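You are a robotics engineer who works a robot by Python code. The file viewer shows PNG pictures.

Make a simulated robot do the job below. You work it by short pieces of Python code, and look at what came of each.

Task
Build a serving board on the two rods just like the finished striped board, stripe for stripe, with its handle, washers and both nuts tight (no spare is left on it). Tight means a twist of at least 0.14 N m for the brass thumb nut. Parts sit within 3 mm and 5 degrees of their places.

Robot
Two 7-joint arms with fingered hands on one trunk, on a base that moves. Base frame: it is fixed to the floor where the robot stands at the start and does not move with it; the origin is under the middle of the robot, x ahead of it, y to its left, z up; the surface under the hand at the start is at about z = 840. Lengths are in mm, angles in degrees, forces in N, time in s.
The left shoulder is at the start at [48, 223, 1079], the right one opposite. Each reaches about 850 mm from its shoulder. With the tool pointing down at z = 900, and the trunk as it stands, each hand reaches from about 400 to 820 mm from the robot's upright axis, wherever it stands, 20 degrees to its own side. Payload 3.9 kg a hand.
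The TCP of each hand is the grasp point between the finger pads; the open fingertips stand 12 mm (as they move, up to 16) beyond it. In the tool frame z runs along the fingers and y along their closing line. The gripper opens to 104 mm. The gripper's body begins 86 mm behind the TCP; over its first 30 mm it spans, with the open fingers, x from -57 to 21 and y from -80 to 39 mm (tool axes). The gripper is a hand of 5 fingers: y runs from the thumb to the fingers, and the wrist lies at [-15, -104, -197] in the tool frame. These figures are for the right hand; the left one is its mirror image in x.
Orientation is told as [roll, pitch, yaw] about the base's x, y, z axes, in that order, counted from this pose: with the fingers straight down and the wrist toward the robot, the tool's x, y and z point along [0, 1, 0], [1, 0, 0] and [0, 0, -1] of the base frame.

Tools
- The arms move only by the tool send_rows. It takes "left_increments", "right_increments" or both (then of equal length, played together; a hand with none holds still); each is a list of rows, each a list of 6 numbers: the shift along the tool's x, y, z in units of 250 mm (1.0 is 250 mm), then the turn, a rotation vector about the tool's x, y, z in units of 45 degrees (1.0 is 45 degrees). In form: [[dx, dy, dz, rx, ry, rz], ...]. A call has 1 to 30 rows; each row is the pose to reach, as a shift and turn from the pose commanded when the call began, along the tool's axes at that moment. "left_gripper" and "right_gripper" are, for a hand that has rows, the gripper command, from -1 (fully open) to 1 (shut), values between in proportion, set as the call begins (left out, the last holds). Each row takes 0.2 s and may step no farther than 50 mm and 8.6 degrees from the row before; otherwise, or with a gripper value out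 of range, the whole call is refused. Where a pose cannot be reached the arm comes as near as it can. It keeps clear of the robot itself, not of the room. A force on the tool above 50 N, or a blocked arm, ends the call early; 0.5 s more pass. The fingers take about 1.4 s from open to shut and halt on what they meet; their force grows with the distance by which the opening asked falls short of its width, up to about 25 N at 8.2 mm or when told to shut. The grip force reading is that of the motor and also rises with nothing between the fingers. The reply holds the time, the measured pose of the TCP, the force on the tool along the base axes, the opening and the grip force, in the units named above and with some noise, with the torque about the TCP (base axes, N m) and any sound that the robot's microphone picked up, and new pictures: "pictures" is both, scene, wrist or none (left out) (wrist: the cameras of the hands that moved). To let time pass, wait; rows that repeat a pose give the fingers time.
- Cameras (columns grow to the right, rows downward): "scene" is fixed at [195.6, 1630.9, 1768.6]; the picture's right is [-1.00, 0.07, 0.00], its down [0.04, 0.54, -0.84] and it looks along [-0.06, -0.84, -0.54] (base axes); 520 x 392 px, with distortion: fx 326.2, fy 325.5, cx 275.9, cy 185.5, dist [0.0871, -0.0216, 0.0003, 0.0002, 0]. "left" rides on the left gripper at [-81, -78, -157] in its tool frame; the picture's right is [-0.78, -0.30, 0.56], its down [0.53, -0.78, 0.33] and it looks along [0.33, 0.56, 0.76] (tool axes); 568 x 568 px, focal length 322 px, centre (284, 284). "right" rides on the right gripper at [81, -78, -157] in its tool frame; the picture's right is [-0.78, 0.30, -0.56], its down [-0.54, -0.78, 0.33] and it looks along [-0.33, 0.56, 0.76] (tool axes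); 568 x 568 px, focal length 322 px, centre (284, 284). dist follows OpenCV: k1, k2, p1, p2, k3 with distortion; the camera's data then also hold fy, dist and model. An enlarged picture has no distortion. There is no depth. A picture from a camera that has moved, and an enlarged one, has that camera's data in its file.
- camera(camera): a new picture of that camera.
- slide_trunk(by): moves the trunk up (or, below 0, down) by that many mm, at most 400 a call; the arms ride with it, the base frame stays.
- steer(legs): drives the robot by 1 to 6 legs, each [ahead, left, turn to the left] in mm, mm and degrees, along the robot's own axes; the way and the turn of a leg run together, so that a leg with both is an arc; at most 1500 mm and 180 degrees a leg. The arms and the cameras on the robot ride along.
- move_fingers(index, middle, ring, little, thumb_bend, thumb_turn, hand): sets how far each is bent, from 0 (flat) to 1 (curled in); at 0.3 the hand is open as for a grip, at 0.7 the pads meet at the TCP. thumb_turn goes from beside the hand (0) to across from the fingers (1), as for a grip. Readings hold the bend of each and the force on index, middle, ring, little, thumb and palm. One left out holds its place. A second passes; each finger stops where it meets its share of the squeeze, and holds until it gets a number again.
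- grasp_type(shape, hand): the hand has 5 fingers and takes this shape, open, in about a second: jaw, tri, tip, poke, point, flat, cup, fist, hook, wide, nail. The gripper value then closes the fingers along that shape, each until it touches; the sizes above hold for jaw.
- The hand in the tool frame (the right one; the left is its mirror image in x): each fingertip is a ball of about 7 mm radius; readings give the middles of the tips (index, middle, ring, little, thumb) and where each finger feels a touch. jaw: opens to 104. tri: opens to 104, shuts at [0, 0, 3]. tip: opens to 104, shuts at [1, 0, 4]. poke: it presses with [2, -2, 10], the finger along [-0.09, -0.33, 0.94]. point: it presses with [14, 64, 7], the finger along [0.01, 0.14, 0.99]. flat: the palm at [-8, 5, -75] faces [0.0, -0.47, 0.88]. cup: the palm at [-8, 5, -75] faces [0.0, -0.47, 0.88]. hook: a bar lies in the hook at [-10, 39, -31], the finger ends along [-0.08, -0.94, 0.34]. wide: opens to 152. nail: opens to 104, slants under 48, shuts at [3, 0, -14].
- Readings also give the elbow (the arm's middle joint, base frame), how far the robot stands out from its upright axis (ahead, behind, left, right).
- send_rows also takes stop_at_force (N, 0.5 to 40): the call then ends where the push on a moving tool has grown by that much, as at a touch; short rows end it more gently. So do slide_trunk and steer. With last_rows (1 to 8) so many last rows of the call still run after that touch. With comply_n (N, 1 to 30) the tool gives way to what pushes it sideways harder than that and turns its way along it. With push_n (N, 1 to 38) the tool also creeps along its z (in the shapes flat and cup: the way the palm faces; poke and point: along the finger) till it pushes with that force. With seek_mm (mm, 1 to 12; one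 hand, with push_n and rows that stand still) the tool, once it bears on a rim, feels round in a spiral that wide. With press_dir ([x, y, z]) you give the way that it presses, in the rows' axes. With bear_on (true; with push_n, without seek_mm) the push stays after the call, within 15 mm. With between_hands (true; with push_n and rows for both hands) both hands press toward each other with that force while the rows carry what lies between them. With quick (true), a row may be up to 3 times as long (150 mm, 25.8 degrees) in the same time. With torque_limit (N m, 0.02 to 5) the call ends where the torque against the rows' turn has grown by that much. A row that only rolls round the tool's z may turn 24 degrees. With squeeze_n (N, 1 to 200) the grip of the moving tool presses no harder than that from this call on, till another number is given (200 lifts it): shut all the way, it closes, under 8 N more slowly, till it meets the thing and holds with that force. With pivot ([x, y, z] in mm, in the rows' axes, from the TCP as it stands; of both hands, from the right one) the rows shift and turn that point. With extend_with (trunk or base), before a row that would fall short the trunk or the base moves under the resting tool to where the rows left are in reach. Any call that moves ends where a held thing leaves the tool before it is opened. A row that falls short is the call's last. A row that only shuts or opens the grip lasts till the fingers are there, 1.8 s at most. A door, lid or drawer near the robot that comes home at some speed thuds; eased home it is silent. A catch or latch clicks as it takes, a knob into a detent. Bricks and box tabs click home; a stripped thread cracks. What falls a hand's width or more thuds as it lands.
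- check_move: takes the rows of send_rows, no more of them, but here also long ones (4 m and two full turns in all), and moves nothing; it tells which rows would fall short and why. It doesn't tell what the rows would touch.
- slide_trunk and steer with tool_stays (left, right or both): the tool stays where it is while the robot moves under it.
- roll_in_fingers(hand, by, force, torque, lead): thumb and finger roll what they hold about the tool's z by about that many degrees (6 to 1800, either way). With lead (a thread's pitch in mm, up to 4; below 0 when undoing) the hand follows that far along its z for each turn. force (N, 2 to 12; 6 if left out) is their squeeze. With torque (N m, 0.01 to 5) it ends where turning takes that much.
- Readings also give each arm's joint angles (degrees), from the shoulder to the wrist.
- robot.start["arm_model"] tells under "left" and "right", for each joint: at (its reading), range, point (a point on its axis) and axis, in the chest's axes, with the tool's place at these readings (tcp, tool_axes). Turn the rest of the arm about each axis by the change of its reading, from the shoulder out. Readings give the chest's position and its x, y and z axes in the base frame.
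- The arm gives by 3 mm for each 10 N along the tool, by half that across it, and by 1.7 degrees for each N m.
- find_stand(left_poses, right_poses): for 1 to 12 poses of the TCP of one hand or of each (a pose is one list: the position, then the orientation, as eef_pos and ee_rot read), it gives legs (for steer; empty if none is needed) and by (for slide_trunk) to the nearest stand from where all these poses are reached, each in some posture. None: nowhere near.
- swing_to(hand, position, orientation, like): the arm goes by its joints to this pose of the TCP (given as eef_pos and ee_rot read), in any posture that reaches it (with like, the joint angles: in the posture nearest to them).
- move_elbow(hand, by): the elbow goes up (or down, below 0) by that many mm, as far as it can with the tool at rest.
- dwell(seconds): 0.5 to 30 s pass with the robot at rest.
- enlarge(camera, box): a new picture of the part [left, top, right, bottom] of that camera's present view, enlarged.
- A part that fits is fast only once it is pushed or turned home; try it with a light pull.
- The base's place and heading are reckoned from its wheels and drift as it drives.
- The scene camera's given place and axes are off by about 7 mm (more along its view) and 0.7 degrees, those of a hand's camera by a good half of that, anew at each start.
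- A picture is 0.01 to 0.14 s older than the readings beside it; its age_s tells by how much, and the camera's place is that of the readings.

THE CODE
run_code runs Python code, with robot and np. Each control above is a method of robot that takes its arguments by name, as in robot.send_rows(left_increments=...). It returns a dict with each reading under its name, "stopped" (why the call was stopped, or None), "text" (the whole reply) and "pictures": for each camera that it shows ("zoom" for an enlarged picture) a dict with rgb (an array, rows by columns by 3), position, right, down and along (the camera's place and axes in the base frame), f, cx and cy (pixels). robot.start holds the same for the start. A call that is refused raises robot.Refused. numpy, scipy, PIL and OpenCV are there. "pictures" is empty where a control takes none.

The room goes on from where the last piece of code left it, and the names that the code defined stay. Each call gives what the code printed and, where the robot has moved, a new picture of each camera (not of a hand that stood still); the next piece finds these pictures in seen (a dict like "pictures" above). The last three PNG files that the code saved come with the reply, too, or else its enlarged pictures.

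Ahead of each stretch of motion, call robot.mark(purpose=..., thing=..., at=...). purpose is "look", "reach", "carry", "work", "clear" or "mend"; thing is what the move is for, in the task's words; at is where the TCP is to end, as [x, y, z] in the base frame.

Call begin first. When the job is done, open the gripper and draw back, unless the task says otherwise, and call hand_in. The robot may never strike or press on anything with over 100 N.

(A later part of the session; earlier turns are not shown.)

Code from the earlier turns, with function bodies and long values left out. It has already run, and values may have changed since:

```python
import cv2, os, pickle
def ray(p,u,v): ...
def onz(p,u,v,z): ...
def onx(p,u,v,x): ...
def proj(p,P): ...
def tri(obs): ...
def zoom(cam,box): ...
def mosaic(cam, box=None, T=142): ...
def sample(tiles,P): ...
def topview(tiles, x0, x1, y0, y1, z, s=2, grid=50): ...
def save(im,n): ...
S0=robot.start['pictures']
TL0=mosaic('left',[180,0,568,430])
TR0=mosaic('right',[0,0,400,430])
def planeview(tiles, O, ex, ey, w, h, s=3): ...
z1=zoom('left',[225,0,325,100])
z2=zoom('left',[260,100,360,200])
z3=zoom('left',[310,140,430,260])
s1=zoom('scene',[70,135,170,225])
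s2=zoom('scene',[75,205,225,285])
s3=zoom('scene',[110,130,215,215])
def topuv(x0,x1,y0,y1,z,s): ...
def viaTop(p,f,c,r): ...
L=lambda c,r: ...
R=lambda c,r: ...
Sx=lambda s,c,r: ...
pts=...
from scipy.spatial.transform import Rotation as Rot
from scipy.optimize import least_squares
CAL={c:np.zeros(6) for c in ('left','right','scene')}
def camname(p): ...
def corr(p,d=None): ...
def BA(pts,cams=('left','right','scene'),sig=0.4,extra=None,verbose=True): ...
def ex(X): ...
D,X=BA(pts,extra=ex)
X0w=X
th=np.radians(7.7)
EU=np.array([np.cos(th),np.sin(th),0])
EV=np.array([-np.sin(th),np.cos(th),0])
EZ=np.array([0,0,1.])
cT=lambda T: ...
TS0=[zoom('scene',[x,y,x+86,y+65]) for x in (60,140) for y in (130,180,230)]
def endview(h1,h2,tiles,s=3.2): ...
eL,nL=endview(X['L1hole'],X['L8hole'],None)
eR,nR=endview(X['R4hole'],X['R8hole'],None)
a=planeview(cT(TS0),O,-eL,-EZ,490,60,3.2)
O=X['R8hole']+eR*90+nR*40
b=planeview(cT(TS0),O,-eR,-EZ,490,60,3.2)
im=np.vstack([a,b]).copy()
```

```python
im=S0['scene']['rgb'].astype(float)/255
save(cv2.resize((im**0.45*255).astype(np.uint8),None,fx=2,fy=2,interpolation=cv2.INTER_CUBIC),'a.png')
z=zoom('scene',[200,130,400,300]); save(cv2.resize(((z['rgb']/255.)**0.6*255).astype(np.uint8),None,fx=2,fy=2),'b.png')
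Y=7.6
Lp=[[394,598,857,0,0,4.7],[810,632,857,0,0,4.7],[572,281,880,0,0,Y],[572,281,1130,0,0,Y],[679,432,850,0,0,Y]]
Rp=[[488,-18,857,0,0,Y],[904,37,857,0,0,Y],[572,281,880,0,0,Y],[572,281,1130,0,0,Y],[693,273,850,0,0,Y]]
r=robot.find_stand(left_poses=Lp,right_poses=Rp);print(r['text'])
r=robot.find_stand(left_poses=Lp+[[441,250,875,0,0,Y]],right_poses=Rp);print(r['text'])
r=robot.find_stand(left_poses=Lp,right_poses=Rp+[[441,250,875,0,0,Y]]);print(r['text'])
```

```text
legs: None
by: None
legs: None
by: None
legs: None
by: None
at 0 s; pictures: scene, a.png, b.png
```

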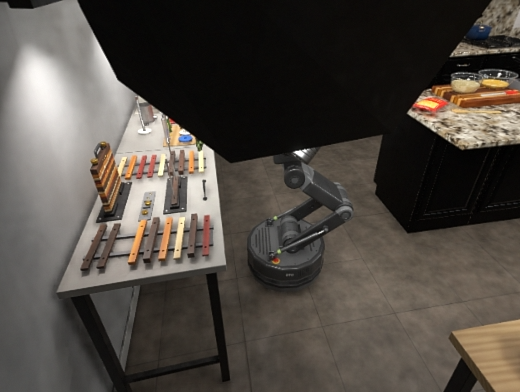

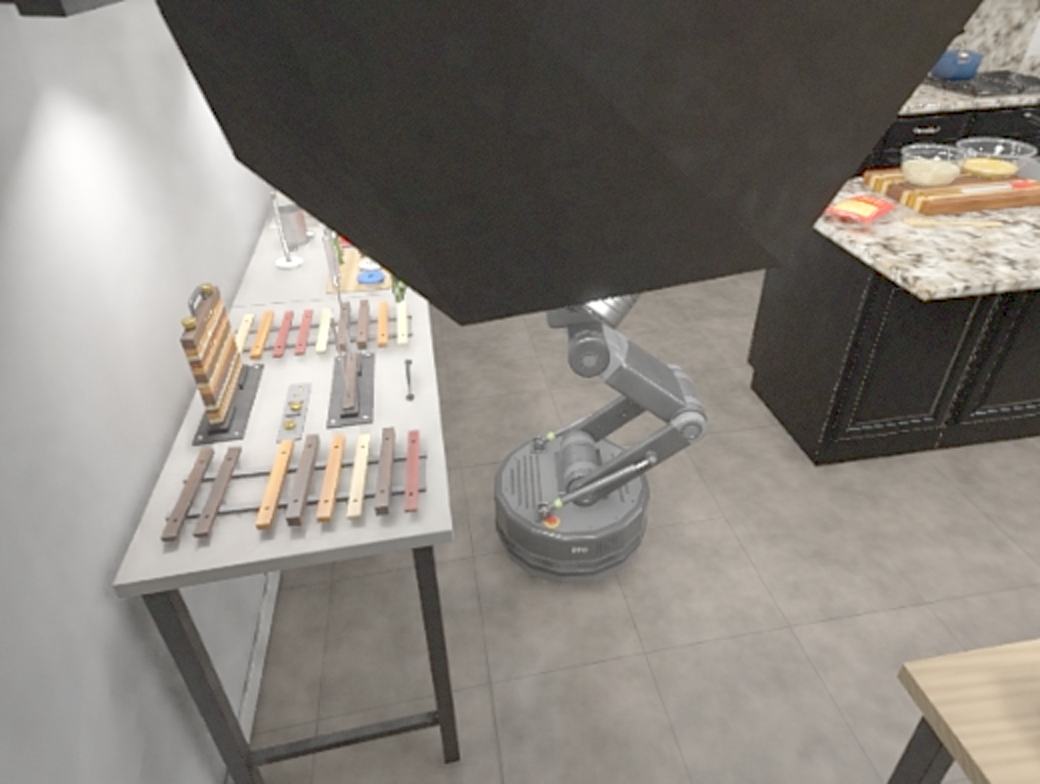

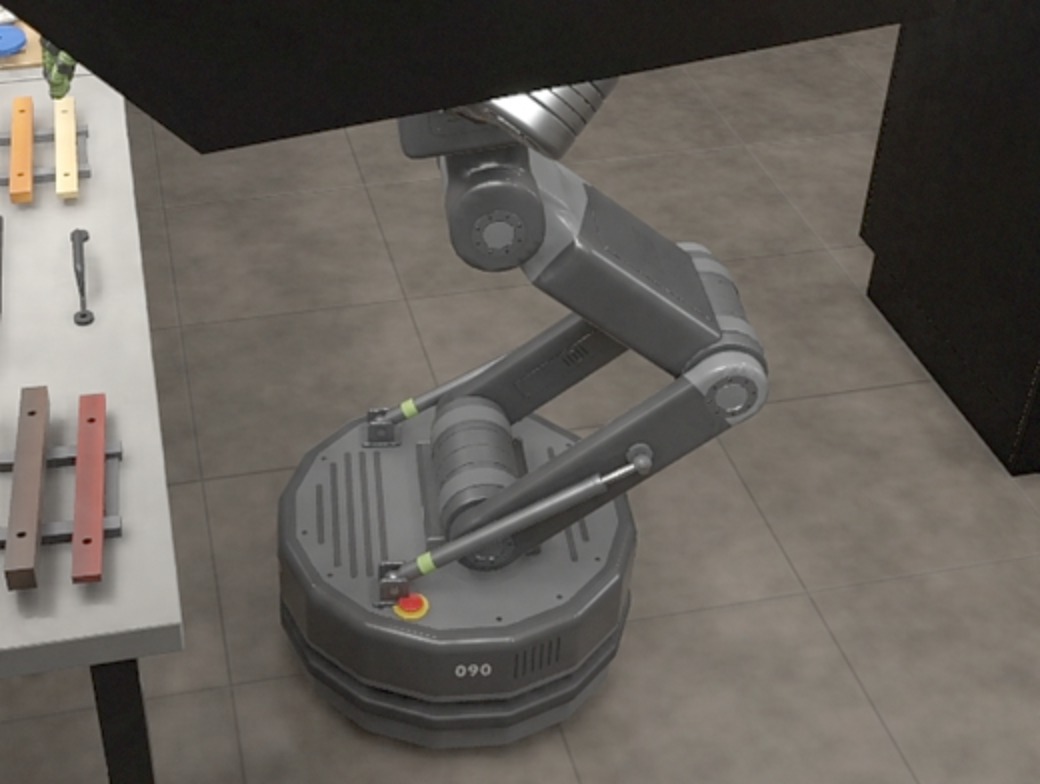

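```python
AM=robot.start['arm_model']
R0=np.array([[0,1,0],[1,0,0],[0,0,-1.]]).T
def rpy2R(o): return Rot.from_euler('xyz',o,degrees=True).as_matrix()@R0
def R2rpy(Rm): return Rot.from_matrix(Rm@R0.T).as_euler('xyz',degrees=True)
_AM={h:{k:np.array(v,float) for k,v in AM[h].items()} for h in AM}
def rod(a,t):
    K=np.array([[0,-a[2],a[1]],[a[2],0,-a[0]],[-a[1],a[0],0]]); return np.eye(3)+np.sin(t)*K+(1-np.cos(t))*K@K
def fk(h,q):
    m=_AM[h];Rm=np.eye(3);t=np.zeros(3);ax=[];pt=[]
    for i in range(7):
        a=m['axis'][i]/np.linalg.norm(m['axis'][i]);p=m['point'][i]
        ax.append(Rm@a);pt.append(Rm@p+t)
        Ri=rod(a,np.radians(q[i]-m['at'][i])); t=t+Rm@(p-Ri@p);Rm=Rm@Ri
    return Rm@m['tcp']+t,Rm@m['tool_axes'].T,np.array(ax),np.array(pt)
def ik(h,P,Rt,q0,it=80,margin=3):
    q=np.array(q0,float);lo,hi=_AM[h]['range'].T;lo=lo+margin;hi=hi-margin;q=np.clip(q,lo,hi)
    for _ in range(it):
        p,Rm,ax,pt=fk(h,q); e=np.r_[P-p,200*Rot.from_matrix(Rt@Rm.T).as_rotvec()]
        if np.linalg.norm(e)<0.3:break
        J=np.vstack([np.cross(ax,p-pt).T,200*ax.T]); free=np.ones(7,bool)
        for k in range(3):
            Jf=J*free; dq=np.degrees(Jf.T@np.linalg.solve(Jf@Jf.T+100*np.eye(6),e))
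            bad=((q<=lo+1e-6)&(dq<0))|((q>=hi-1e-6)&(dq>0))
            if not bad.any():break
            free&=~bad
        dq*=min(1,15/max(np.abs(dq).max(),1e-9)); q=np.clip(q+dq,lo,hi)
    return q,np.linalg.norm(e)
CH=np.array(robot.start['chest position']);CA=np.array(robot.start['chest axes']).T
for h in ('left','right'):
    p,Rm,ax,pt=fk(h,_AM[h]['at']);print(CH+CA@p,robot.start[h+'_eef_pos'],R2rpy(CA@Rm));print((CH+pt@CA.T).round())
rng=np.random.default_rng(0)
def reach(h,Pb,Rb,ch=CH,ca=CA,n=8):
    P=ca.T@(np.array(Pb)-ch);Rt=ca.T@Rb;lo,hi=_AM[h]['range'].T;out=[]
    mir=_AM['left']['at']
    for k in range(n):
        q0=_AM[h]['at'] if k==0 else rng.uniform(lo,hi)
        q,e=ik(h,P,Rt,q0,40)
        if e<1: return q
    return None
import time;t0=time.time()
for z in (860,1130):
  print('z',z)
  for x in range(900,249,-50):
    print(x,''.join('#' if reach('left',[x,y,z],rpy2R([0,0,0]),n=3) is not None else '.' for y in range(600,-201,-100)))
print(time.time()-t0)
```

```text
[ 335.63088  446.70712 1183.71874] [337.1, 448.5, 1182.2] [ 0.01135883 -0.04042949  0.08560749]
[[  48.  154. 1079.]
 [  48.  224. 1079.]
 [  28.  314. 1112.]
 [  -5.  524. 1201.]
 [  70.  516. 1265.]
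 [ 231.  462. 1381.]
 [ 264.  462. 1337.]]
[ 434.00538   41.25702 1161.91688] [435.0, 44.0, 1160.7] [0.06581354 0.05756542 0.03610594]
[[  48. -153. 1079.]
 [  48. -222. 1079.]
 [ 127. -240. 1135.]
 [ 312. -263. 1270.]
 [ 328. -173. 1307.]
 [ 330.   26. 1359.]
 [ 363.   26. 1315.]]
z 860
900 .........
850 .........
800 .........
750 ...##....
700 ..####...
650 .#####...
600 ########.
550 #####..##
500 #####.###
450 #######..
400 #####.#..
350 ###...#..
300 ##.....#.
250 ##.......
z 1130
900 .........
850 .........
800 .........
750 .........
700 ..#.#....
650 .###.....
600 .#######.
550 #####.##.
500 #####....
450 ######.##
400 ########.
350 #######..
300 #######..
250 ########.
26.41889476776123
at 0 s; pictures: none, as the robot has not moved
```

```python
ST=robot.start
def rel_rows(P0,Rm0,poses):
    rows=[]
    for P,Rm in poses:
        rows.append(list(Rm0.T@(np.array(P,float)-P0)/250)+list(np.degrees(Rot.from_matrix(Rm0.T@Rm).as_rotvec())/45))
    return [[float(v) for v in r] for r in rows]
def chk(h,poses,st=None):
    st=st or ST
    rows=rel_rows(np.array(st[h+'_eef_pos']),rpy2R(st[h+'_ee_rot']),poses)
    r=robot.check_move(**{h+'_increments':rows}); return r
I=rpy2R([0,0,0])
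for u0 in (150,):
  d=lambda u,v,z:([u-u0,v-205,z],I)
  for h,name,u,v in (('left','L1',470,540),('left','L3',574,535),('left','L8',887,518),('right','R1',481,-83),('right','R5',689,-83),('right','R9',901,-83)):
    r=chk(h,[d(u,v,1150),d(u,v,950),d(u,v,857),d(u,v,950),d(604,(v+202)/2+np.sign(v-202)*60,1150),d(604,202,1150),d(604,202,1050),d(604,202,950),d(604,202,880)])
    print(name,r['text'])
print(r.keys())
```

```text
L1 left hand would fall short: row 2, 3, 4, 6, 7, 8, 9 (row 2: joint 4 at its end (1 is at the shoulder); short by 31.0 mm and 0.0 degrees; another posture of the arm reaches the last pose; with extend_with the robot looks for a place from which the rows are in reach)
left fingertips at the last pose, as now bent (base frame): [[510.0, -11.0, 878.0], [511.0, 6.0, 877.0], [512.0, 23.0, 881.0], [509.0, 38.0, 900.0], [393.0, -5.0, 879.0]]
L3 left hand would fall short: row 6, 7, 8, 9 (row 6: joint 2 at its end (1 is at the shoulder); short by 97.0 mm and 0.0 degrees; another posture of the arm reaches the last pose; with extend_with the robot looks for a place from which the rows are in reach)
left fingertips at the last pose, as now bent (base frame): [[510.0, -11.0, 878.0], [511.0, 6.0, 877.0], [512.0, 23.0, 881.0], [509.0, 38.0, 900.0], [393.0, -5.0, 879.0]]
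L8 left hand would fall short: row 1, 2, 3, 4, 6, 7, 8, 9 (row 1: joint 2 at its end (1 is at the shoulder); short by 69.0 mm and 0.0 degrees; another posture of the arm reaches the last pose; with extend_with the robot looks for a place from which the rows are in reach)
left fingertips at the last pose, as now bent (base frame): [[510.0, -11.0, 878.0], [511.0, 6.0, 877.0], [512.0, 23.0, 881.0], [509.0, 38.0, 900.0], [393.0, -5.0, 879.0]]
R1 right hand would fall short: row 2, 3, 4 (row 2: joint 4 at its end (1 is at the shoulder); short by 58.0 mm and 0.0 degrees; another posture of the arm reaches the last pose; with extend_with the robot looks for a place from which the rows are in reach)
right fingertips at the last pose, as now bent (base frame): [[511.0, 1.0, 878.0], [512.0, -16.0, 877.0], [512.0, -33.0, 881.0], [510.0, -48.0, 900.0], [394.0, -5.0, 879.0]]
R5 every row is in reach
right fingertips at the last pose, as now bent (base frame): [[511.0, 1.0, 878.0], [512.0, -16.0, 877.0], [512.0, -33.0, 881.0], [510.0, -48.0, 900.0], [394.0, -5.0, 879.0]]
R9 right hand would fall short: row 1, 2 (row 1: joint 7 at its end (1 is at the shoulder); short by 47.0 mm and 0.0 degrees; another posture of the arm reaches the last pose; with extend_with the robot looks for a place from which the rows are in reach)
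right fingertips at the last pose, as now bent (base frame): [[511.0, 1.0, 878.0], [512.0, -16.0, 877.0], [512.0, -33.0, 881.0], [510.0, -48.0, 900.0], [394.0, -5.0, 879.0]]
dict_keys(['stopped', 'text', 'right hand would fall short', 'right fingertips at the last pose, as now bent (base frame)', 'pictures'])
at 0 s; pictures: scene
```

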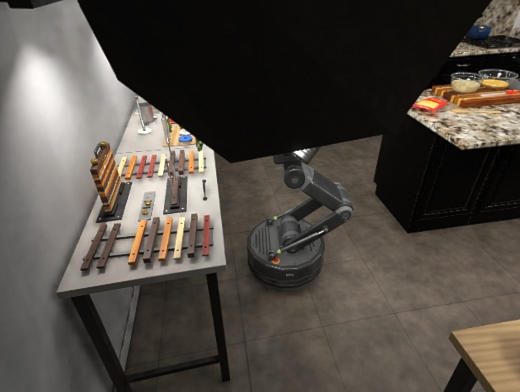

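```python
def fkN(h,Q):
    m=_AM[h];N=len(Q);Rm=np.tile(np.eye(3),(N,1,1));t=np.zeros((N,3));ax=[];pt=[]
    for i in range(7):
        a=m['axis'][i]/np.linalg.norm(m['axis'][i]);p=m['point'][i]
        ax.append(Rm@a);pt.append(Rm@p+t)
        K=np.array([[0,-a[2],a[1]],[a[2],0,-a[0]],[-a[1],a[0],0]]);an=np.radians(Q[:,i]-m['at'][i])[:,None,None]
        Ri=np.eye(3)+np.sin(an)*K+(1-np.cos(an))*(K@K)
        t=t+np.einsum('nij,nj->ni',Rm,p-Ri@p);Rm=Rm@Ri
    return Rm@m['tcp']+t,Rm@m['tool_axes'].T,np.stack(ax,1),np.stack(pt,1)
def ikN(h,P,Rt,Q,it=60):
    Q=Q.copy()
    for _ in range(it):
        p,Rm,ax,pt=fkN(h,Q); e=np.hstack([P-p,200*Rot.from_matrix(Rt@Rm.transpose(0,2,1)).as_rotvec()])
        J=np.concatenate([np.cross(ax,p[:,None]-pt),200*ax],2).transpose(0,2,1)
        dq=np.degrees(np.einsum('nij,ni->nj',J,np.linalg.solve(J@J.transpose(0,2,1)+100*np.eye(6),e[...,None])[...,0]))
        dq*=np.minimum(1,25/np.maximum(np.abs(dq).max(1),1e-9))[:,None];Q+=dq
    lo,hi=_AM[h]['range'].T;mid=(lo+hi)/2;Q=(Q-mid+180)%360-180+mid
    return Q,np.linalg.norm(e,axis=1),pt
def sols(h,Pb,Rb,ch=CH,ca=CA,N=300):
    lo,hi=_AM[h]['range'].T
    Q,e,pt=ikN(h,ca.T@(np.array(Pb,float)-ch),ca.T@Rb,rng.uniform(lo,hi,(N,7)),40)
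    mg=np.minimum(Q-lo,hi-Q).min(1);ok=(e<1)&(mg>0)
    return Q[ok],mg[ok],(ch+pt[ok,3]@ca.T)
np.set_printoptions(linewidth=200,suppress=True)
def show(h,Pb,Rb,ch):
    Q,mg,el=sols(h,Pb,Rb,ch); print(h,Pb,len(Q))
    for key in sorted(set(zip(Q[:,1]>90,Q[:,5]>0))):
        s=np.where(((Q[:,1]>90)==key[0])&((Q[:,5]>0)==key[1]))[0]; b=s[np.argmax(mg[s])]
        print('    ',len(s),Q[b].round(),'mg',mg[b].round(),'elb',el[b].round())
for dz in (0,150):
    ch=CH+[0,0,dz];print('dz',dz)
    for P in ([454,0,1140],[454,0,880],[335,-290,857],[750,-290,857],[750,-290,950]):
        show('right',P,I,ch)
    show('left',[454,0,1140],I,ch)
```

```text
dz 0
right [454, 0, 1140] 43
     21 [142.  18. -95.  97.  97. -87.  78.] mg 28.0 elb [ 276. -306. 1300.]
     22 [ 144.   18.  -97.   97.  -81.   85. -102.] mg 26.0 elb [ 268. -305. 1308.]
right [454, 0, 880] 60
     36 [ 125.   14. -118.  117.   67.  -68.  110.] mg 27.0 elb [ 339. -282. 1219.]
     24 [ 125.   14. -118.  117. -113.   68.  -70.] mg 27.0 elb [ 339. -282. 1220.]
right [335, -290, 857] 0
right [750, -290, 857] 161
     107 [ 78.  18. -29.  41.  32. -69.   4.] mg 39.0 elb [ 350. -315.  989.]
     54 [ 82.  -7.  48.  41. 147.  68. 155.] mg 16.0 elb [ 367. -198. 1004.]
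right [750, -290, 950] 156
     106 [ 87.  16. -24.  39.  28. -78.   2.] mg 37.0 elb [ 363. -305. 1038.]
     50 [ 92.  -7.  52.  39. 139.  75. 156.] mg 16.0 elb [ 375. -198. 1062.]
left [454, 0, 1140] 42
     17 [142.  18. -94.  97.  96. -87.  78.] mg 28.0 elb [ 278.  307. 1299.]
     25 [ 143.   18.  -95.   97.  -83.   86. -102.] mg 27.0 elb [ 274.  306. 1303.]
dz 150
right [454, 0, 1140] 52
     20 [ 136.   17. -109.  113.   83.  -72.   96.] mg 31.0 elb [ 302. -302. 1421.]
     32 [ 135.   18. -109.  113.  -97.   73.  -84.] mg 31.0 elb [ 303. -303. 1419.]
right [454, 0, 880] 89
     47 [  91.   17. -111.  110.   38.  -78.  107.] mg 34.0 elb [ 364. -299. 1183.]
     42 [ 100.   12. -122.  110. -138.   71.  -64.] mg 25.0 elb [ 372. -273. 1235.]
right [335, -290, 857] 93
     65 [  96.   79. -136.  138.    8.  -55.   93.] mg 6.0 elb [ 125. -541. 1213.]
     15 [ -17.   38.    3.  138. -159.   73. -153.] mg 5.0 elb [ -39. -425.  986.]
     13 [-57. 121.   8. 138.  -2. -54. 122.] mg 6.0 elb [ 213. -501. 1285.]
right [750, -290, 857] 123
     104 [ 82.  -1.  94.  19. -72. -39. -28.] mg 17.0 elb [ 364. -234. 1139.]
     19 [ 79.  -1.  73.  19. 127.  43. 154.] mg 17.0 elb [ 360. -235. 1128.]
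right [750, -290, 950] 162
     100 [ 72.  14. -17.  38.  22. -64.  -1.] mg 36.0 elb [ 345. -294. 1109.]
     62 [101.  -6. 129.  38.  79.  38. 141.] mg 17.0 elb [ 376. -201. 1237.]
left [454, 0, 1140] 57
     29 [ 127.   19. -100.  113.   78.  -81.   95.] mg 31.0 elb [ 325.  314. 1381.]
     28 [ 126.   19.  -99.  113. -102.   82.  -85.] mg 31.0 elb [ 327.  314. 1377.]
at 0 s; pictures: none, as the robot has not moved
```

```python
def best(h,Pb,Rb,ch,ca=CA,N=120):
    Q,mg,el=sols(h,Pb,Rb,ch,ca,N); s=np.where((Q[:,5]<0)&(Q[:,1]<90))[0]
    if len(s)==0: return None,-1,None
    b=s[np.argmax(mg[s])]; return Q[b],mg[b],el[b]
key=[('right','R2',533,-83,860),('right','R2up',533,-83,960),('right','R9',901,-83,857),('right','R9up',901,-83,930),('left','L2',522,537,865),('left','L8',887,518,857),('left','L8up',887,518,930),('right','rodtop',604,202,1150),('right','rodlow',604,202,880),('right','handle',470,187,880),('right','wash',725,180,850),('right','rodR',604,122,1120),('left','rodL',604,282,1120)]
print([k[1] for k in key])
for dz in (0,60,120):
  for u0 in (130,150,170):
    print(dz,u0,[int(best(h,[u-u0,v-205,z],I,CH+[0,0,dz])[1]) for h,n,u,v,z in key])
for P in ([488,-18,857],[488,-18,930],[488,-18,1150]):
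  for dz in (0,80): print(P,dz,[np.round(a) for a in best('right',P,rpy2R([0,0,7.5]),CH+[0,0,dz])])
```

```text
['R2', 'R2up', 'R9', 'R9up', 'L2', 'L8', 'L8up', 'rodtop', 'rodlow', 'handle', 'wash', 'rodR', 'rodL']
0 130 [6, 8, 22, 20, 7, 32, 31, 25, 30, 6, 42, 30, 18]
0 150 [2, 4, 38, 37, 3, 44, 44, 27, 27, 3, 42, 29, 25]
0 170 [-1, 0, 49, 48, 0, 54, 52, 20, 23, 1, 39, 27, 16]
60 130 [8, 5, 13, 22, 9, 27, 32, 22, 31, 7, 42, 32, 33]
60 150 [4, 2, 35, 39, 5, 41, 45, 29, 28, 5, 42, 28, 26]
60 170 [1, -1, 46, 49, 2, 51, 54, 30, 24, 2, 43, 25, 25]
120 130 [13, 6, -1, 17, 13, 12, 29, 35, 35, 11, 40, 27, 27]
120 150 [9, 2, 25, 36, 10, 34, 42, 33, 31, 9, 42, 23, 23]
120 170 [6, -1, 40, 47, 7, 45, 52, 27, 28, 7, 43, 19, 20]
[488, -18, 857] 0 [array([ 113.,   22., -112.,  113.,   58.,  -67.,   94.]), np.float64(31.0), array([ 349., -329., 1156.])]
[488, -18, 857] 80 [array([  98.,   23., -110.,  110.,   44.,  -69.,   95.]), np.float64(34.0), array([ 358., -331., 1156.])]
[488, -18, 930] 0 [array([ 120.,   24., -106.,  112.,   69.,  -71.,   87.]), np.float64(32.0), array([ 334., -338., 1192.])]
[488, -18, 930] 80 [array([ 96.,  26., -94., 113.,  50., -81.,  84.]), np.float64(31.0), array([ 352., -347., 1148.])]
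[488, -18, 1150] 0 [array([137.,  22., -92.,  92.,  94., -85.,  64.]), np.float64(30.0), array([ 289., -325., 1277.])]
[488, -18, 1150] 80 [array([ 138.,   23., -104.,  103.,   91.,  -73.,   73.]), np.float64(32.0), array([ 287., -333., 1355.])]
at 0 s; pictures: none, as the robot has not moved
```

```python
def brief(r,hs=('left','right')):
    global ST
    ST=r
    print('t',r['time'],'stopped',r['stopped'])
    for h in hs:
        if h+'_eef_pos' in r: print(h,r[h+'_eef_pos'],r[h+'_ee_rot'],'F',r[h+'_wrist_force'],'T',r.get(h+'_torque'),'w',r[h+'_gripper_width'],'gf',r[h+'_gripper_force'],'q',np.round(r[h+'_joint angles']).astype(int).tolist())
robot.mark(purpose='reach',thing='first maple strip',at=[488,-18,859])
r=robot.slide_trunk(by=100); print(r['text'])
r=robot.grasp_type(shape='tri',hand='right'); print(r['text']); ST=r
```

```text
time: 1.8
left_eef_pos: [337.1, 448.4, 1281.0]
left_ee_rot: [-0.2, 0.2, -0.1]
left_wrist_force: [0.8, 1.1, 0.4]
left_torque: [0.01, 0.0, 0.0]
left_gripper_width: 103.6
left_gripper_force: 0.1
left_shape: jaw
left_bend: [0.3, 0.3, 0.3, 0.3, 0.3, 0.97]
left_finger forces: [0.1, 0.0, 0.0, 0.0, 0.1, 0.0]
left_fingertips: [[-6.2, 58.2, 2.3], [10.7, 58.8, 3.9], [28.1, 59.7, 0.3], [42.3, 57.1, -18.4], [0.5, -58.8, 1.6]]
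left_joint angles: [24.4, 112.3, 15.6, 100.4, 111.4, -86.4, 15.7]
left_elbow: [-12.6, 520.8, 1311.3]
right_eef_pos: [433.5, 43.6, 1260.2]
right_ee_rot: [-0.3, 0.2, 0.0]
right_wrist_force: [0.4, -0.7, -0.7]
right_torque: [-0.02, 0.01, 0.01]
right_gripper_width: 103.8
right_gripper_force: 0.1
right_shape: jaw
right_bend: [0.3, 0.3, 0.3, 0.3, 0.3, 0.97]
right_finger forces: [0.0, 0.0, 0.1, 0.1, 0.0, 0.0]
right_fingertips: [[5.5, 58.4, 3.3], [-10.9, 58.7, 4.1], [-28.2, 58.8, 0.0], [-42.6, 56.6, -18.7], [-0.3, -58.8, 2.0]]
right_joint angles: [124.7, 9.8, -79.1, 87.3, -94.4, 100.1, -103.4]
right_elbow: [290.2, -259.3, 1362.7]
trunk travel left (down, up): [-300.0, 91.0]
robot x, y, heading: [1.0, -1.4, -0.1]
stands out: [511.0, 368.0, 599.0, 321.0]
chest position: [-20.4, 3.0, 1185.7]
chest axes: [[0.9995, -0.0001, -0.0324], [0.0, 1.0, -0.0023], [0.0324, 0.0023, 0.9995]]
time: 2.7
left_eef_pos: [335.1, 449.1, 1281.7]
left_ee_rot: [-0.3, 0.1, -0.1]
left_wrist_force: [-0.3, 0.0, 0.4]
left_torque: [0.0, -0.01, 0.01]
left_gripper_width: 103.6
left_gripper_force: 0.1
left_shape: jaw
left_bend: [0.3, 0.3, 0.3, 0.3, 0.3, 0.97]
left_finger forces: [0.1, 0.0, 0.0, 0.0, 0.0, 0.0]
left_fingertips: [[-6.2, 58.2, 2.3], [10.7, 58.8, 3.9], [28.1, 59.7, 0.3], [42.3, 57.1, -18.4], [0.5, -58.8, 1.6]]
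left_joint angles: [24.3, 112.4, 15.7, 100.3, 111.4, -86.4, 15.7]
left_elbow: [-13.8, 523.5, 1313.3]
right_eef_pos: [432.9, 42.2, 1260.6]
right_ee_rot: [-0.3, 0.2, -0.1]
right_wrist_force: [0.9, 0.4, -0.2]
right_torque: [-0.01, -0.01, 0.02]
right_gripper_width: 101.7
right_gripper_force: 0.0
right_shape: tri
right_bend: [0.31, 0.3, 0.93, 0.93, 0.3, 0.97]
right_finger forces: [0.0, 0.0, 0.1, 0.0, 0.0, 0.0]
right_fingertips: [[8.7, 58.4, 2.8], [-8.3, 58.4, 4.4], [-25.2, -7.3, -51.9], [-37.0, -8.8, -56.6], [-0.3, -58.8, 2.0]]
right_joint angles: [124.8, 9.9, -79.0, 87.5, -94.4, 100.2, -103.3]
right_elbow: [290.2, -259.3, 1362.7]
trunk travel left (down, up): [-300.0, 91.0]
robot x, y, heading: [1.0, -1.4, -0.1]
stands out: [510.0, 368.0, 598.0, 321.0]
chest position: [-20.9, 2.8, 1185.7]
chest axes: [[0.9995, -0.0001, -0.032], [0.0, 1.0, -0.0021], [0.032, 0.0021, 0.9995]]
at 3 s; pictures: scene, right, left
```

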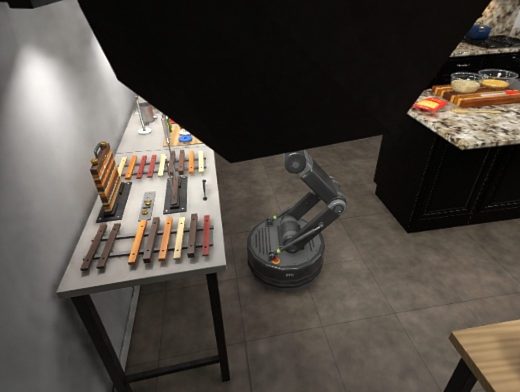

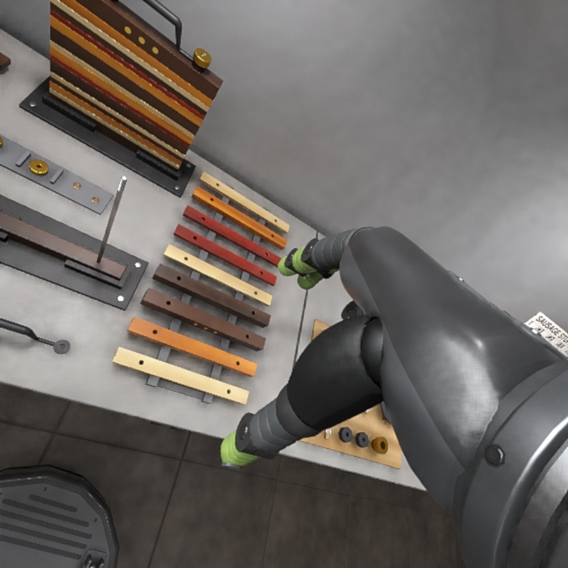

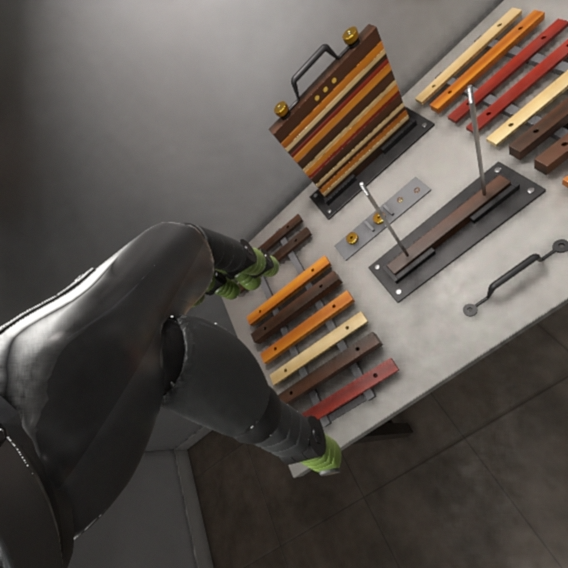

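```python
for i in range(4):
    r=robot.camera(camera='right'); p=r['pictures']['right']; print(r['text'][:80],p['position'],p['along'],p['age_s'])
def mos(cam,box,T=142):
    t=mosaic(cam,box,T)
    for x in t:x['cam']=cam
    return t
TL1=mos('left',[230,0,568,430]); TR1=mos('right',[0,0,300,430])
print(set(tuple(t['position']) for t in TL1),set(tuple(t['position']) for t in TR1), seen['right']['position'],seen['left']['position'])
save(topview(cT(TL1),330,930,-100,720,850,1.5),'tl.png')
save(topview(cT(TR1),330,930,-300,520,850,1.5),'tr.png')
z=zoom('right',[160,20,255,115]); save(z['rgb'],'c.png')
```

```text
taken [ 355.8  125.1 1419.2] [ 0.5545 -0.3357 -0.7615] 0.041
taken [ 355.8  125.1 1419.2] [ 0.5545 -0.3357 -0.7615] 0.041
taken [ 355.8  125.1 1419.2] [ 0.5545 -0.3357 -0.7615] 0.041
taken [ 355.8  125.1 1419.2] [ 0.5545 -0.3357 -0.7615] 0.041
{(np.float64(257.4), np.float64(368.5), np.float64(1439.3))} {(np.float64(355.8), np.float64(125.1), np.float64(1419.2))} [ 355.8  125.1 1419.2] [ 257.4  368.5 1439.3]
at 3 s; pictures: tl.png, tr.png, c.png
```

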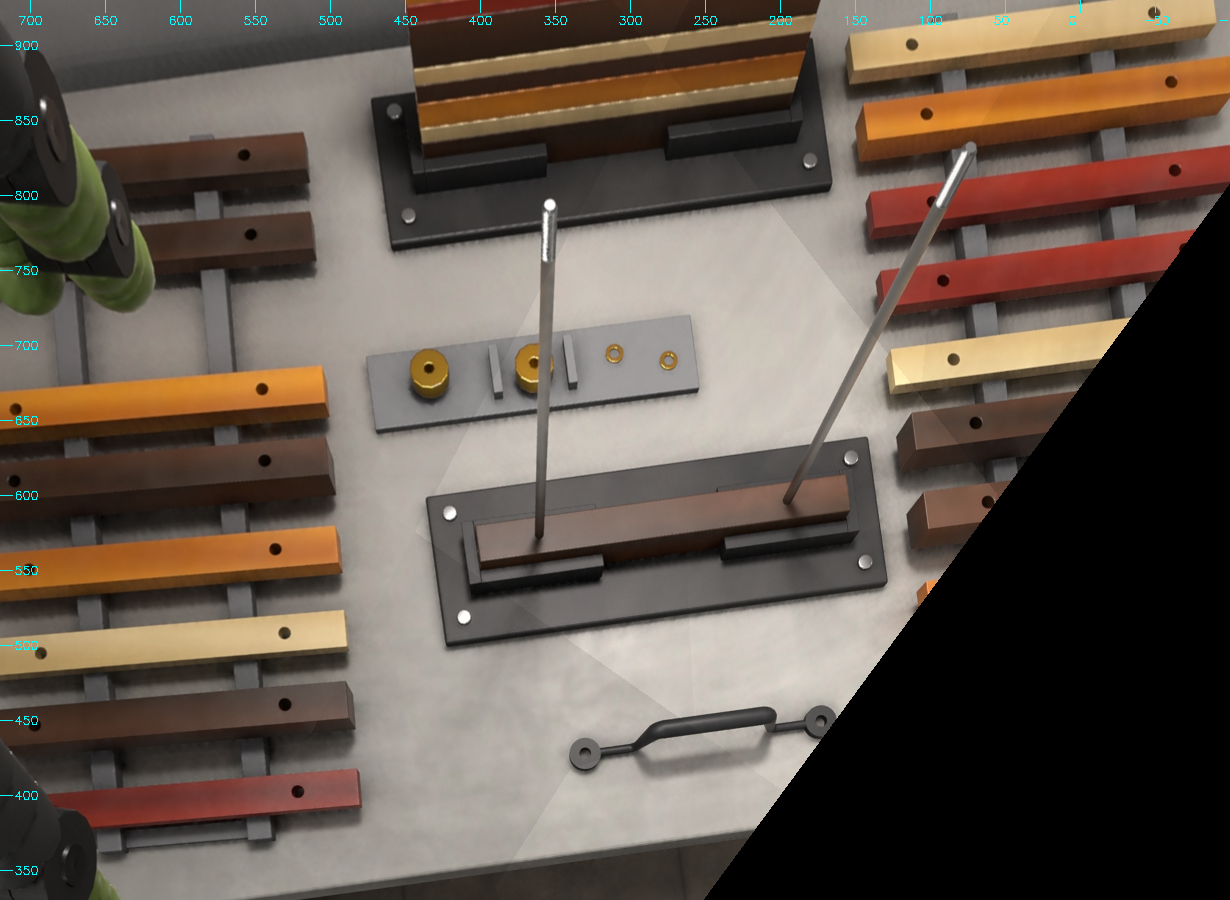

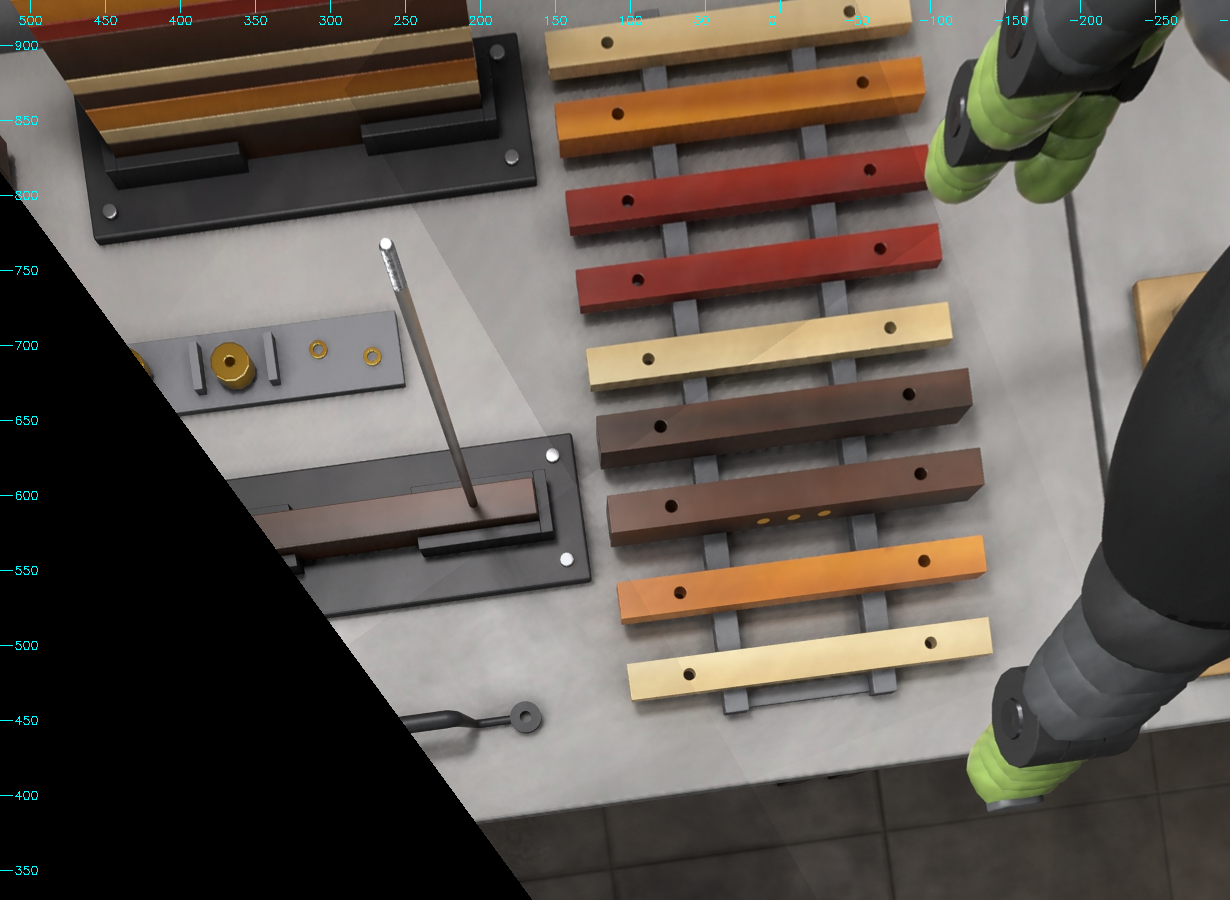

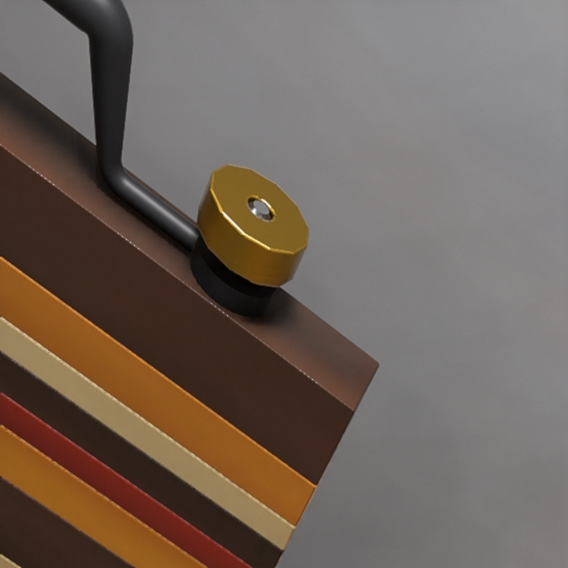

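```python
from scipy import ndimage as ndi
def sample(tiles,P):
    out=np.zeros(P.shape[:-1]+(3,),np.uint8); best=np.full(P.shape[:-1],-1e9)
    for t in tiles:
        uv=(proj(t,P)-0.5).astype(np.float32)
        h,w=t['rgb'].shape[:2]
        m=np.minimum(np.minimum(uv[...,0],w-1-uv[...,0]),np.minimum(uv[...,1],h-1-uv[...,1]))
        m[((P-t['position'])@t['along'])<=0]=-1
        im=cv2.remap(np.ascontiguousarray(t['rgb']),uv[...,0],uv[...,1],cv2.INTER_LINEAR)
        s=(m>0)&(m>best); out[s]=im[s]; best[s]=m[s]
    return out
def patch(tiles,P0,half=10,s=8,ex=None,ey=None):
    ex=np.array([0,-1,0.]) if ex is None else ex; ey=np.array([-1,0,0.]) if ey is None else ey
    a=(np.arange(int(2*half*s)+1))/s-half
    B,A=np.meshgrid(a,a,indexing='ij')
    return sample(tiles,np.array(P0,float)+A[...,None]*ex+B[...,None]*ey),(lambda c,r:np.array(P0,float)+(c/s-half)*ex+(r/s-half)*ey)
def circ(tiles,P0,rad,search=4,pol=1,s=8,ex=None,ey=None,free=False):
    half=rad+search+2
    im,f=patch(tiles,P0,half,s,ex,ey); g=np.log(cv2.GaussianBlur(im.astype(np.float32),(0,0),1.2).max(2)+12)
    if (im.sum(2)==0).mean()>0.25: return None,0,im
    an=np.linspace(0,2*np.pi,48,endpoint=False);ca,sa=np.cos(an),np.sin(an)
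    def score(cx,cy,rr):
        cx=np.asarray(cx)[...,None];cy=np.asarray(cy)[...,None]
        o=ndi.map_coordinates(g,[cy+(rr+.45)*s*sa,cx+(rr+.45)*s*ca],order=1,mode='nearest');i=ndi.map_coordinates(g,[cy+(rr-.45)*s*sa,cx+(rr-.45)*s*ca],order=1,mode='nearest')
        d=(o-i)*pol if pol else np.abs(o-i)
        return (np.sign(d)*np.sqrt(np.abs(d))).mean(-1)
    c=half*s; gx,gy=np.meshgrid(np.arange(c-search*s,c+search*s+1,2),np.arange(c-search*s,c+search*s+1,2))
    sc=score(gx,gy,rad);k=np.unravel_index(sc.argmax(),sc.shape)
    from scipy.optimize import minimize
    x0=np.array([gx[k],gy[k],rad*s]);
    o=minimize(lambda x:-score(x[0],x[1],x[2]/s)+(0 if free else 0.002*(x[2]-rad*s)**2),x0,method='Nelder-Mead',options={'initial_simplex':np.vstack([x0,x0+np.eye(3)]),'xatol':0.05})
    im=im.copy();cv2.circle(im,(int(round(o.x[0]*16)),int(round(o.x[1]*16))),int(o.x[2]*16),(0,255,0),1,cv2.LINE_AA,4)
    circ.r=o.x[2]/s
    return f(o.x[0],o.x[1]),-o.fun,im
def sheet(ims,n=10,sz=120,labels=None):
    ims=[cv2.resize(i,(sz,sz),interpolation=cv2.INTER_AREA) for i in ims]
    if labels:
        for i,l in zip(ims,labels): cv2.putText(i,l,(2,11),0,0.4,(0,255,255),1)
    ims+= [np.zeros((sz,sz,3),np.uint8)]*(-len(ims)%n)
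    return np.vstack([np.hstack(ims[i:i+n]) for i in range(0,len(ims),n)])
TH={'L1':9,'L2':24,'L3':9,'L4':15,'L5':24,'L6':15,'L7':11,'L8':11,'R1':9,'R2':15,'R3':26,'R4':24,'R5':9,'R6':9,'R7':9,'R8':15,'R9':9}
W={}
for k in TH:
    if k[0]=='L':
        a=X0w[k+'hole'].copy(); a[2]=852+TH[k]; W[k+'a']=a; W[k+'b']=a+160*nL
    else:
        i=int(k[1]); a=X0w['R5hole']+(i-5)*52*eR; a[2]=852+TH[k]; W[k+'a']=a; W[k+'b']=a-160*nR
for k in ('washer1','washer2','nutA','nutB','eyeL','eyeR','rodRtop','rodLtop','screwNR','screwFR','screwNL','screwFL'): W[k]=X0w[k].copy()
def spec(k):
    if k.startswith('washer'): return 6,0
    if k.startswith('nut'): return 3.2,1
    if k.startswith('eye'): return 10,0
    if k.startswith('rod'): return 2.2,-1
    if k.startswith('screw'): return 4,-1
    return 4,1
OBS={k:[] for k in W}
def detect(tiles,names,search=4,minsc=0.35):
    ct=cT(tiles);res={};ims=[];lab=[]
    for k in names:
        rad,pol=spec(k); P,sc,im=circ(ct,W[k],rad,search,pol)
        if P is None: continue
        ims.append(im);lab.append('%s %.2f r%.1f'%(k,sc,circ.r))
        if sc>minsc:
            uv=proj(ct[0],P); res[k]=(tiles[0],uv[0],uv[1],P)
    return res,ims,lab
DET=[];A=[];B=[]
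for T in (TL0,TR0,TL1,TR1):
    res,ims,lab=detect(T,list(W));DET.append(res);A+=ims;B+=lab
save(sheet(A,14,110,B),'a.png')
```

```text
at 3 s; pictures: a.png
```

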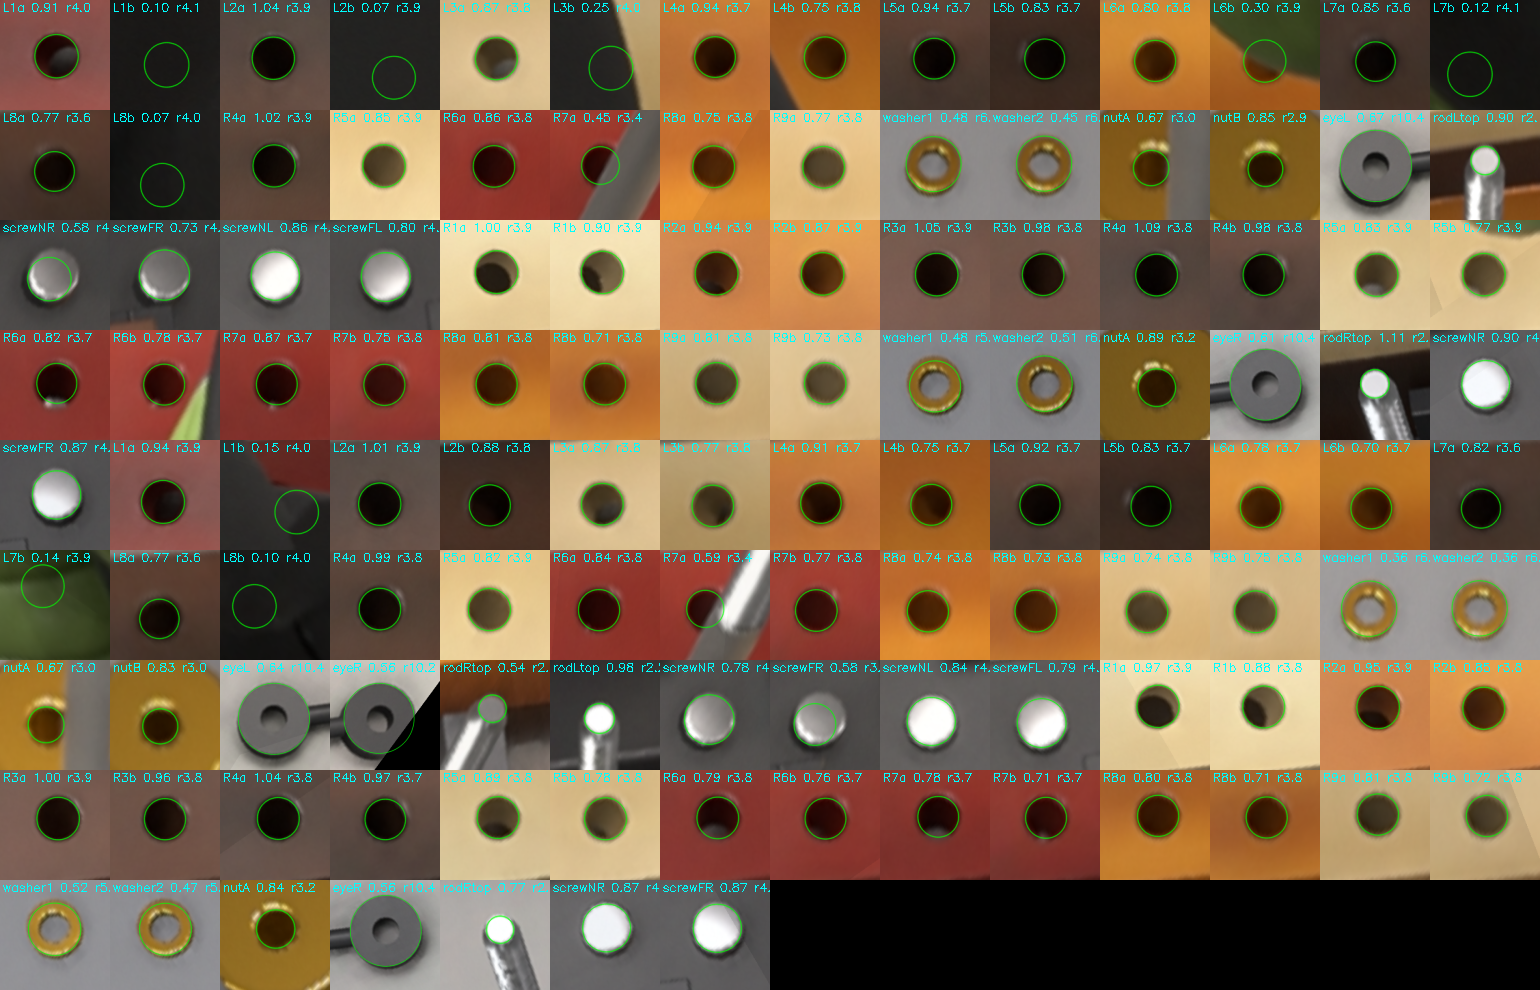

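```python
for i,res in enumerate(DET):
    for k,o in res.items():
        if k=='R7a' and i in (0,2): continue
        if k.startswith('screw') or k.startswith('washer') and i==2: continue
        OBS[k].append(o[:3])
def chest(st=None):
    st=st or ST; ca=np.array(st['chest axes']).T; U,_,Vt=np.linalg.svd(ca); return np.array(st['chest position']),U@Vt
c=(DET[3]['R1a'][3]+DET[3]['R1b'][3]+DET[1]['R1a'][3]+DET[1]['R1b'][3])/4; d=DET[3]['R1a'][3]-DET[3]['R1b'][3]
print(c,np.degrees(np.arctan2(-d[0],d[1])),np.linalg.norm(d))
ch,ca=chest(); q,mg,el=best('right',[c[0],c[1],1160],rpy2R([0,0,7.4]),ch,ca,300); print(q.round(),mg,el)
q0=np.array(ST['right_joint angles'])
for s in np.linspace(0,1,9):
    p,Rm,ax,pt=fk('right',q0+(q-q0)*s); print((ch+ca@p).round(),(ca@Rm)[:,2].round(2))
robot.mark(purpose='reach',thing='first maple strip',at=[float(c[0]),float(c[1]),859])
try:
    r=robot.swing_to(hand='right',position=[float(c[0]),float(c[1]),1160],orientation=[0,0,7.4],like=[float(a) for a in q]); brief(r)
except robot.Refused as e: print('refused',e)
```

```text
[488.13289249 -17.25253627 861.        ] 7.404424804673808 159.20933238188695
[ 125.   22. -101.   98.   86.  -74.   70.] 40.74315375563779 [ 279.20533574 -328.85420308 1353.78358404]
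[ 433.   41. 1262.] [-0. -0. -1.]
[ 371.  129. 1256.] [-0.33  0.49 -0.81]
[ 324.  194. 1306.] [-0.48  0.84 -0.28]
[ 331.  223. 1380.] [-0.2   0.94  0.28]
[ 396.  216. 1428.] [0.37 0.8  0.48]
[ 482.  177. 1415.] [0.84 0.51 0.18]
[ 542.  118. 1343.] [ 0.9   0.22 -0.39]
[ 545.   50. 1245.] [ 0.53  0.04 -0.85]
[ 488.  -17. 1160.] [-0.  0. -1.]
t 8.5 stopped None
left [335.2, 449.1, 1281.9] [-0.2, 0.1, -0.1] F [-0.5, -0.6, -0.2] T [-0.01, 0.0, 0.03] w 103.6 gf 0.0 q [24, 112, 16, 100, 112, -86, 16]
right [489.3, -17.5, 1160.2] [0.2, 0.1, 7.6] F [0.1, -0.3, -0.3] T [-0.01, -0.01, -0.04] w 101.7 gf 0.1 q [123, 23, -97, 98, 84, -77, 70]
at 9 s; pictures: scene, right
```

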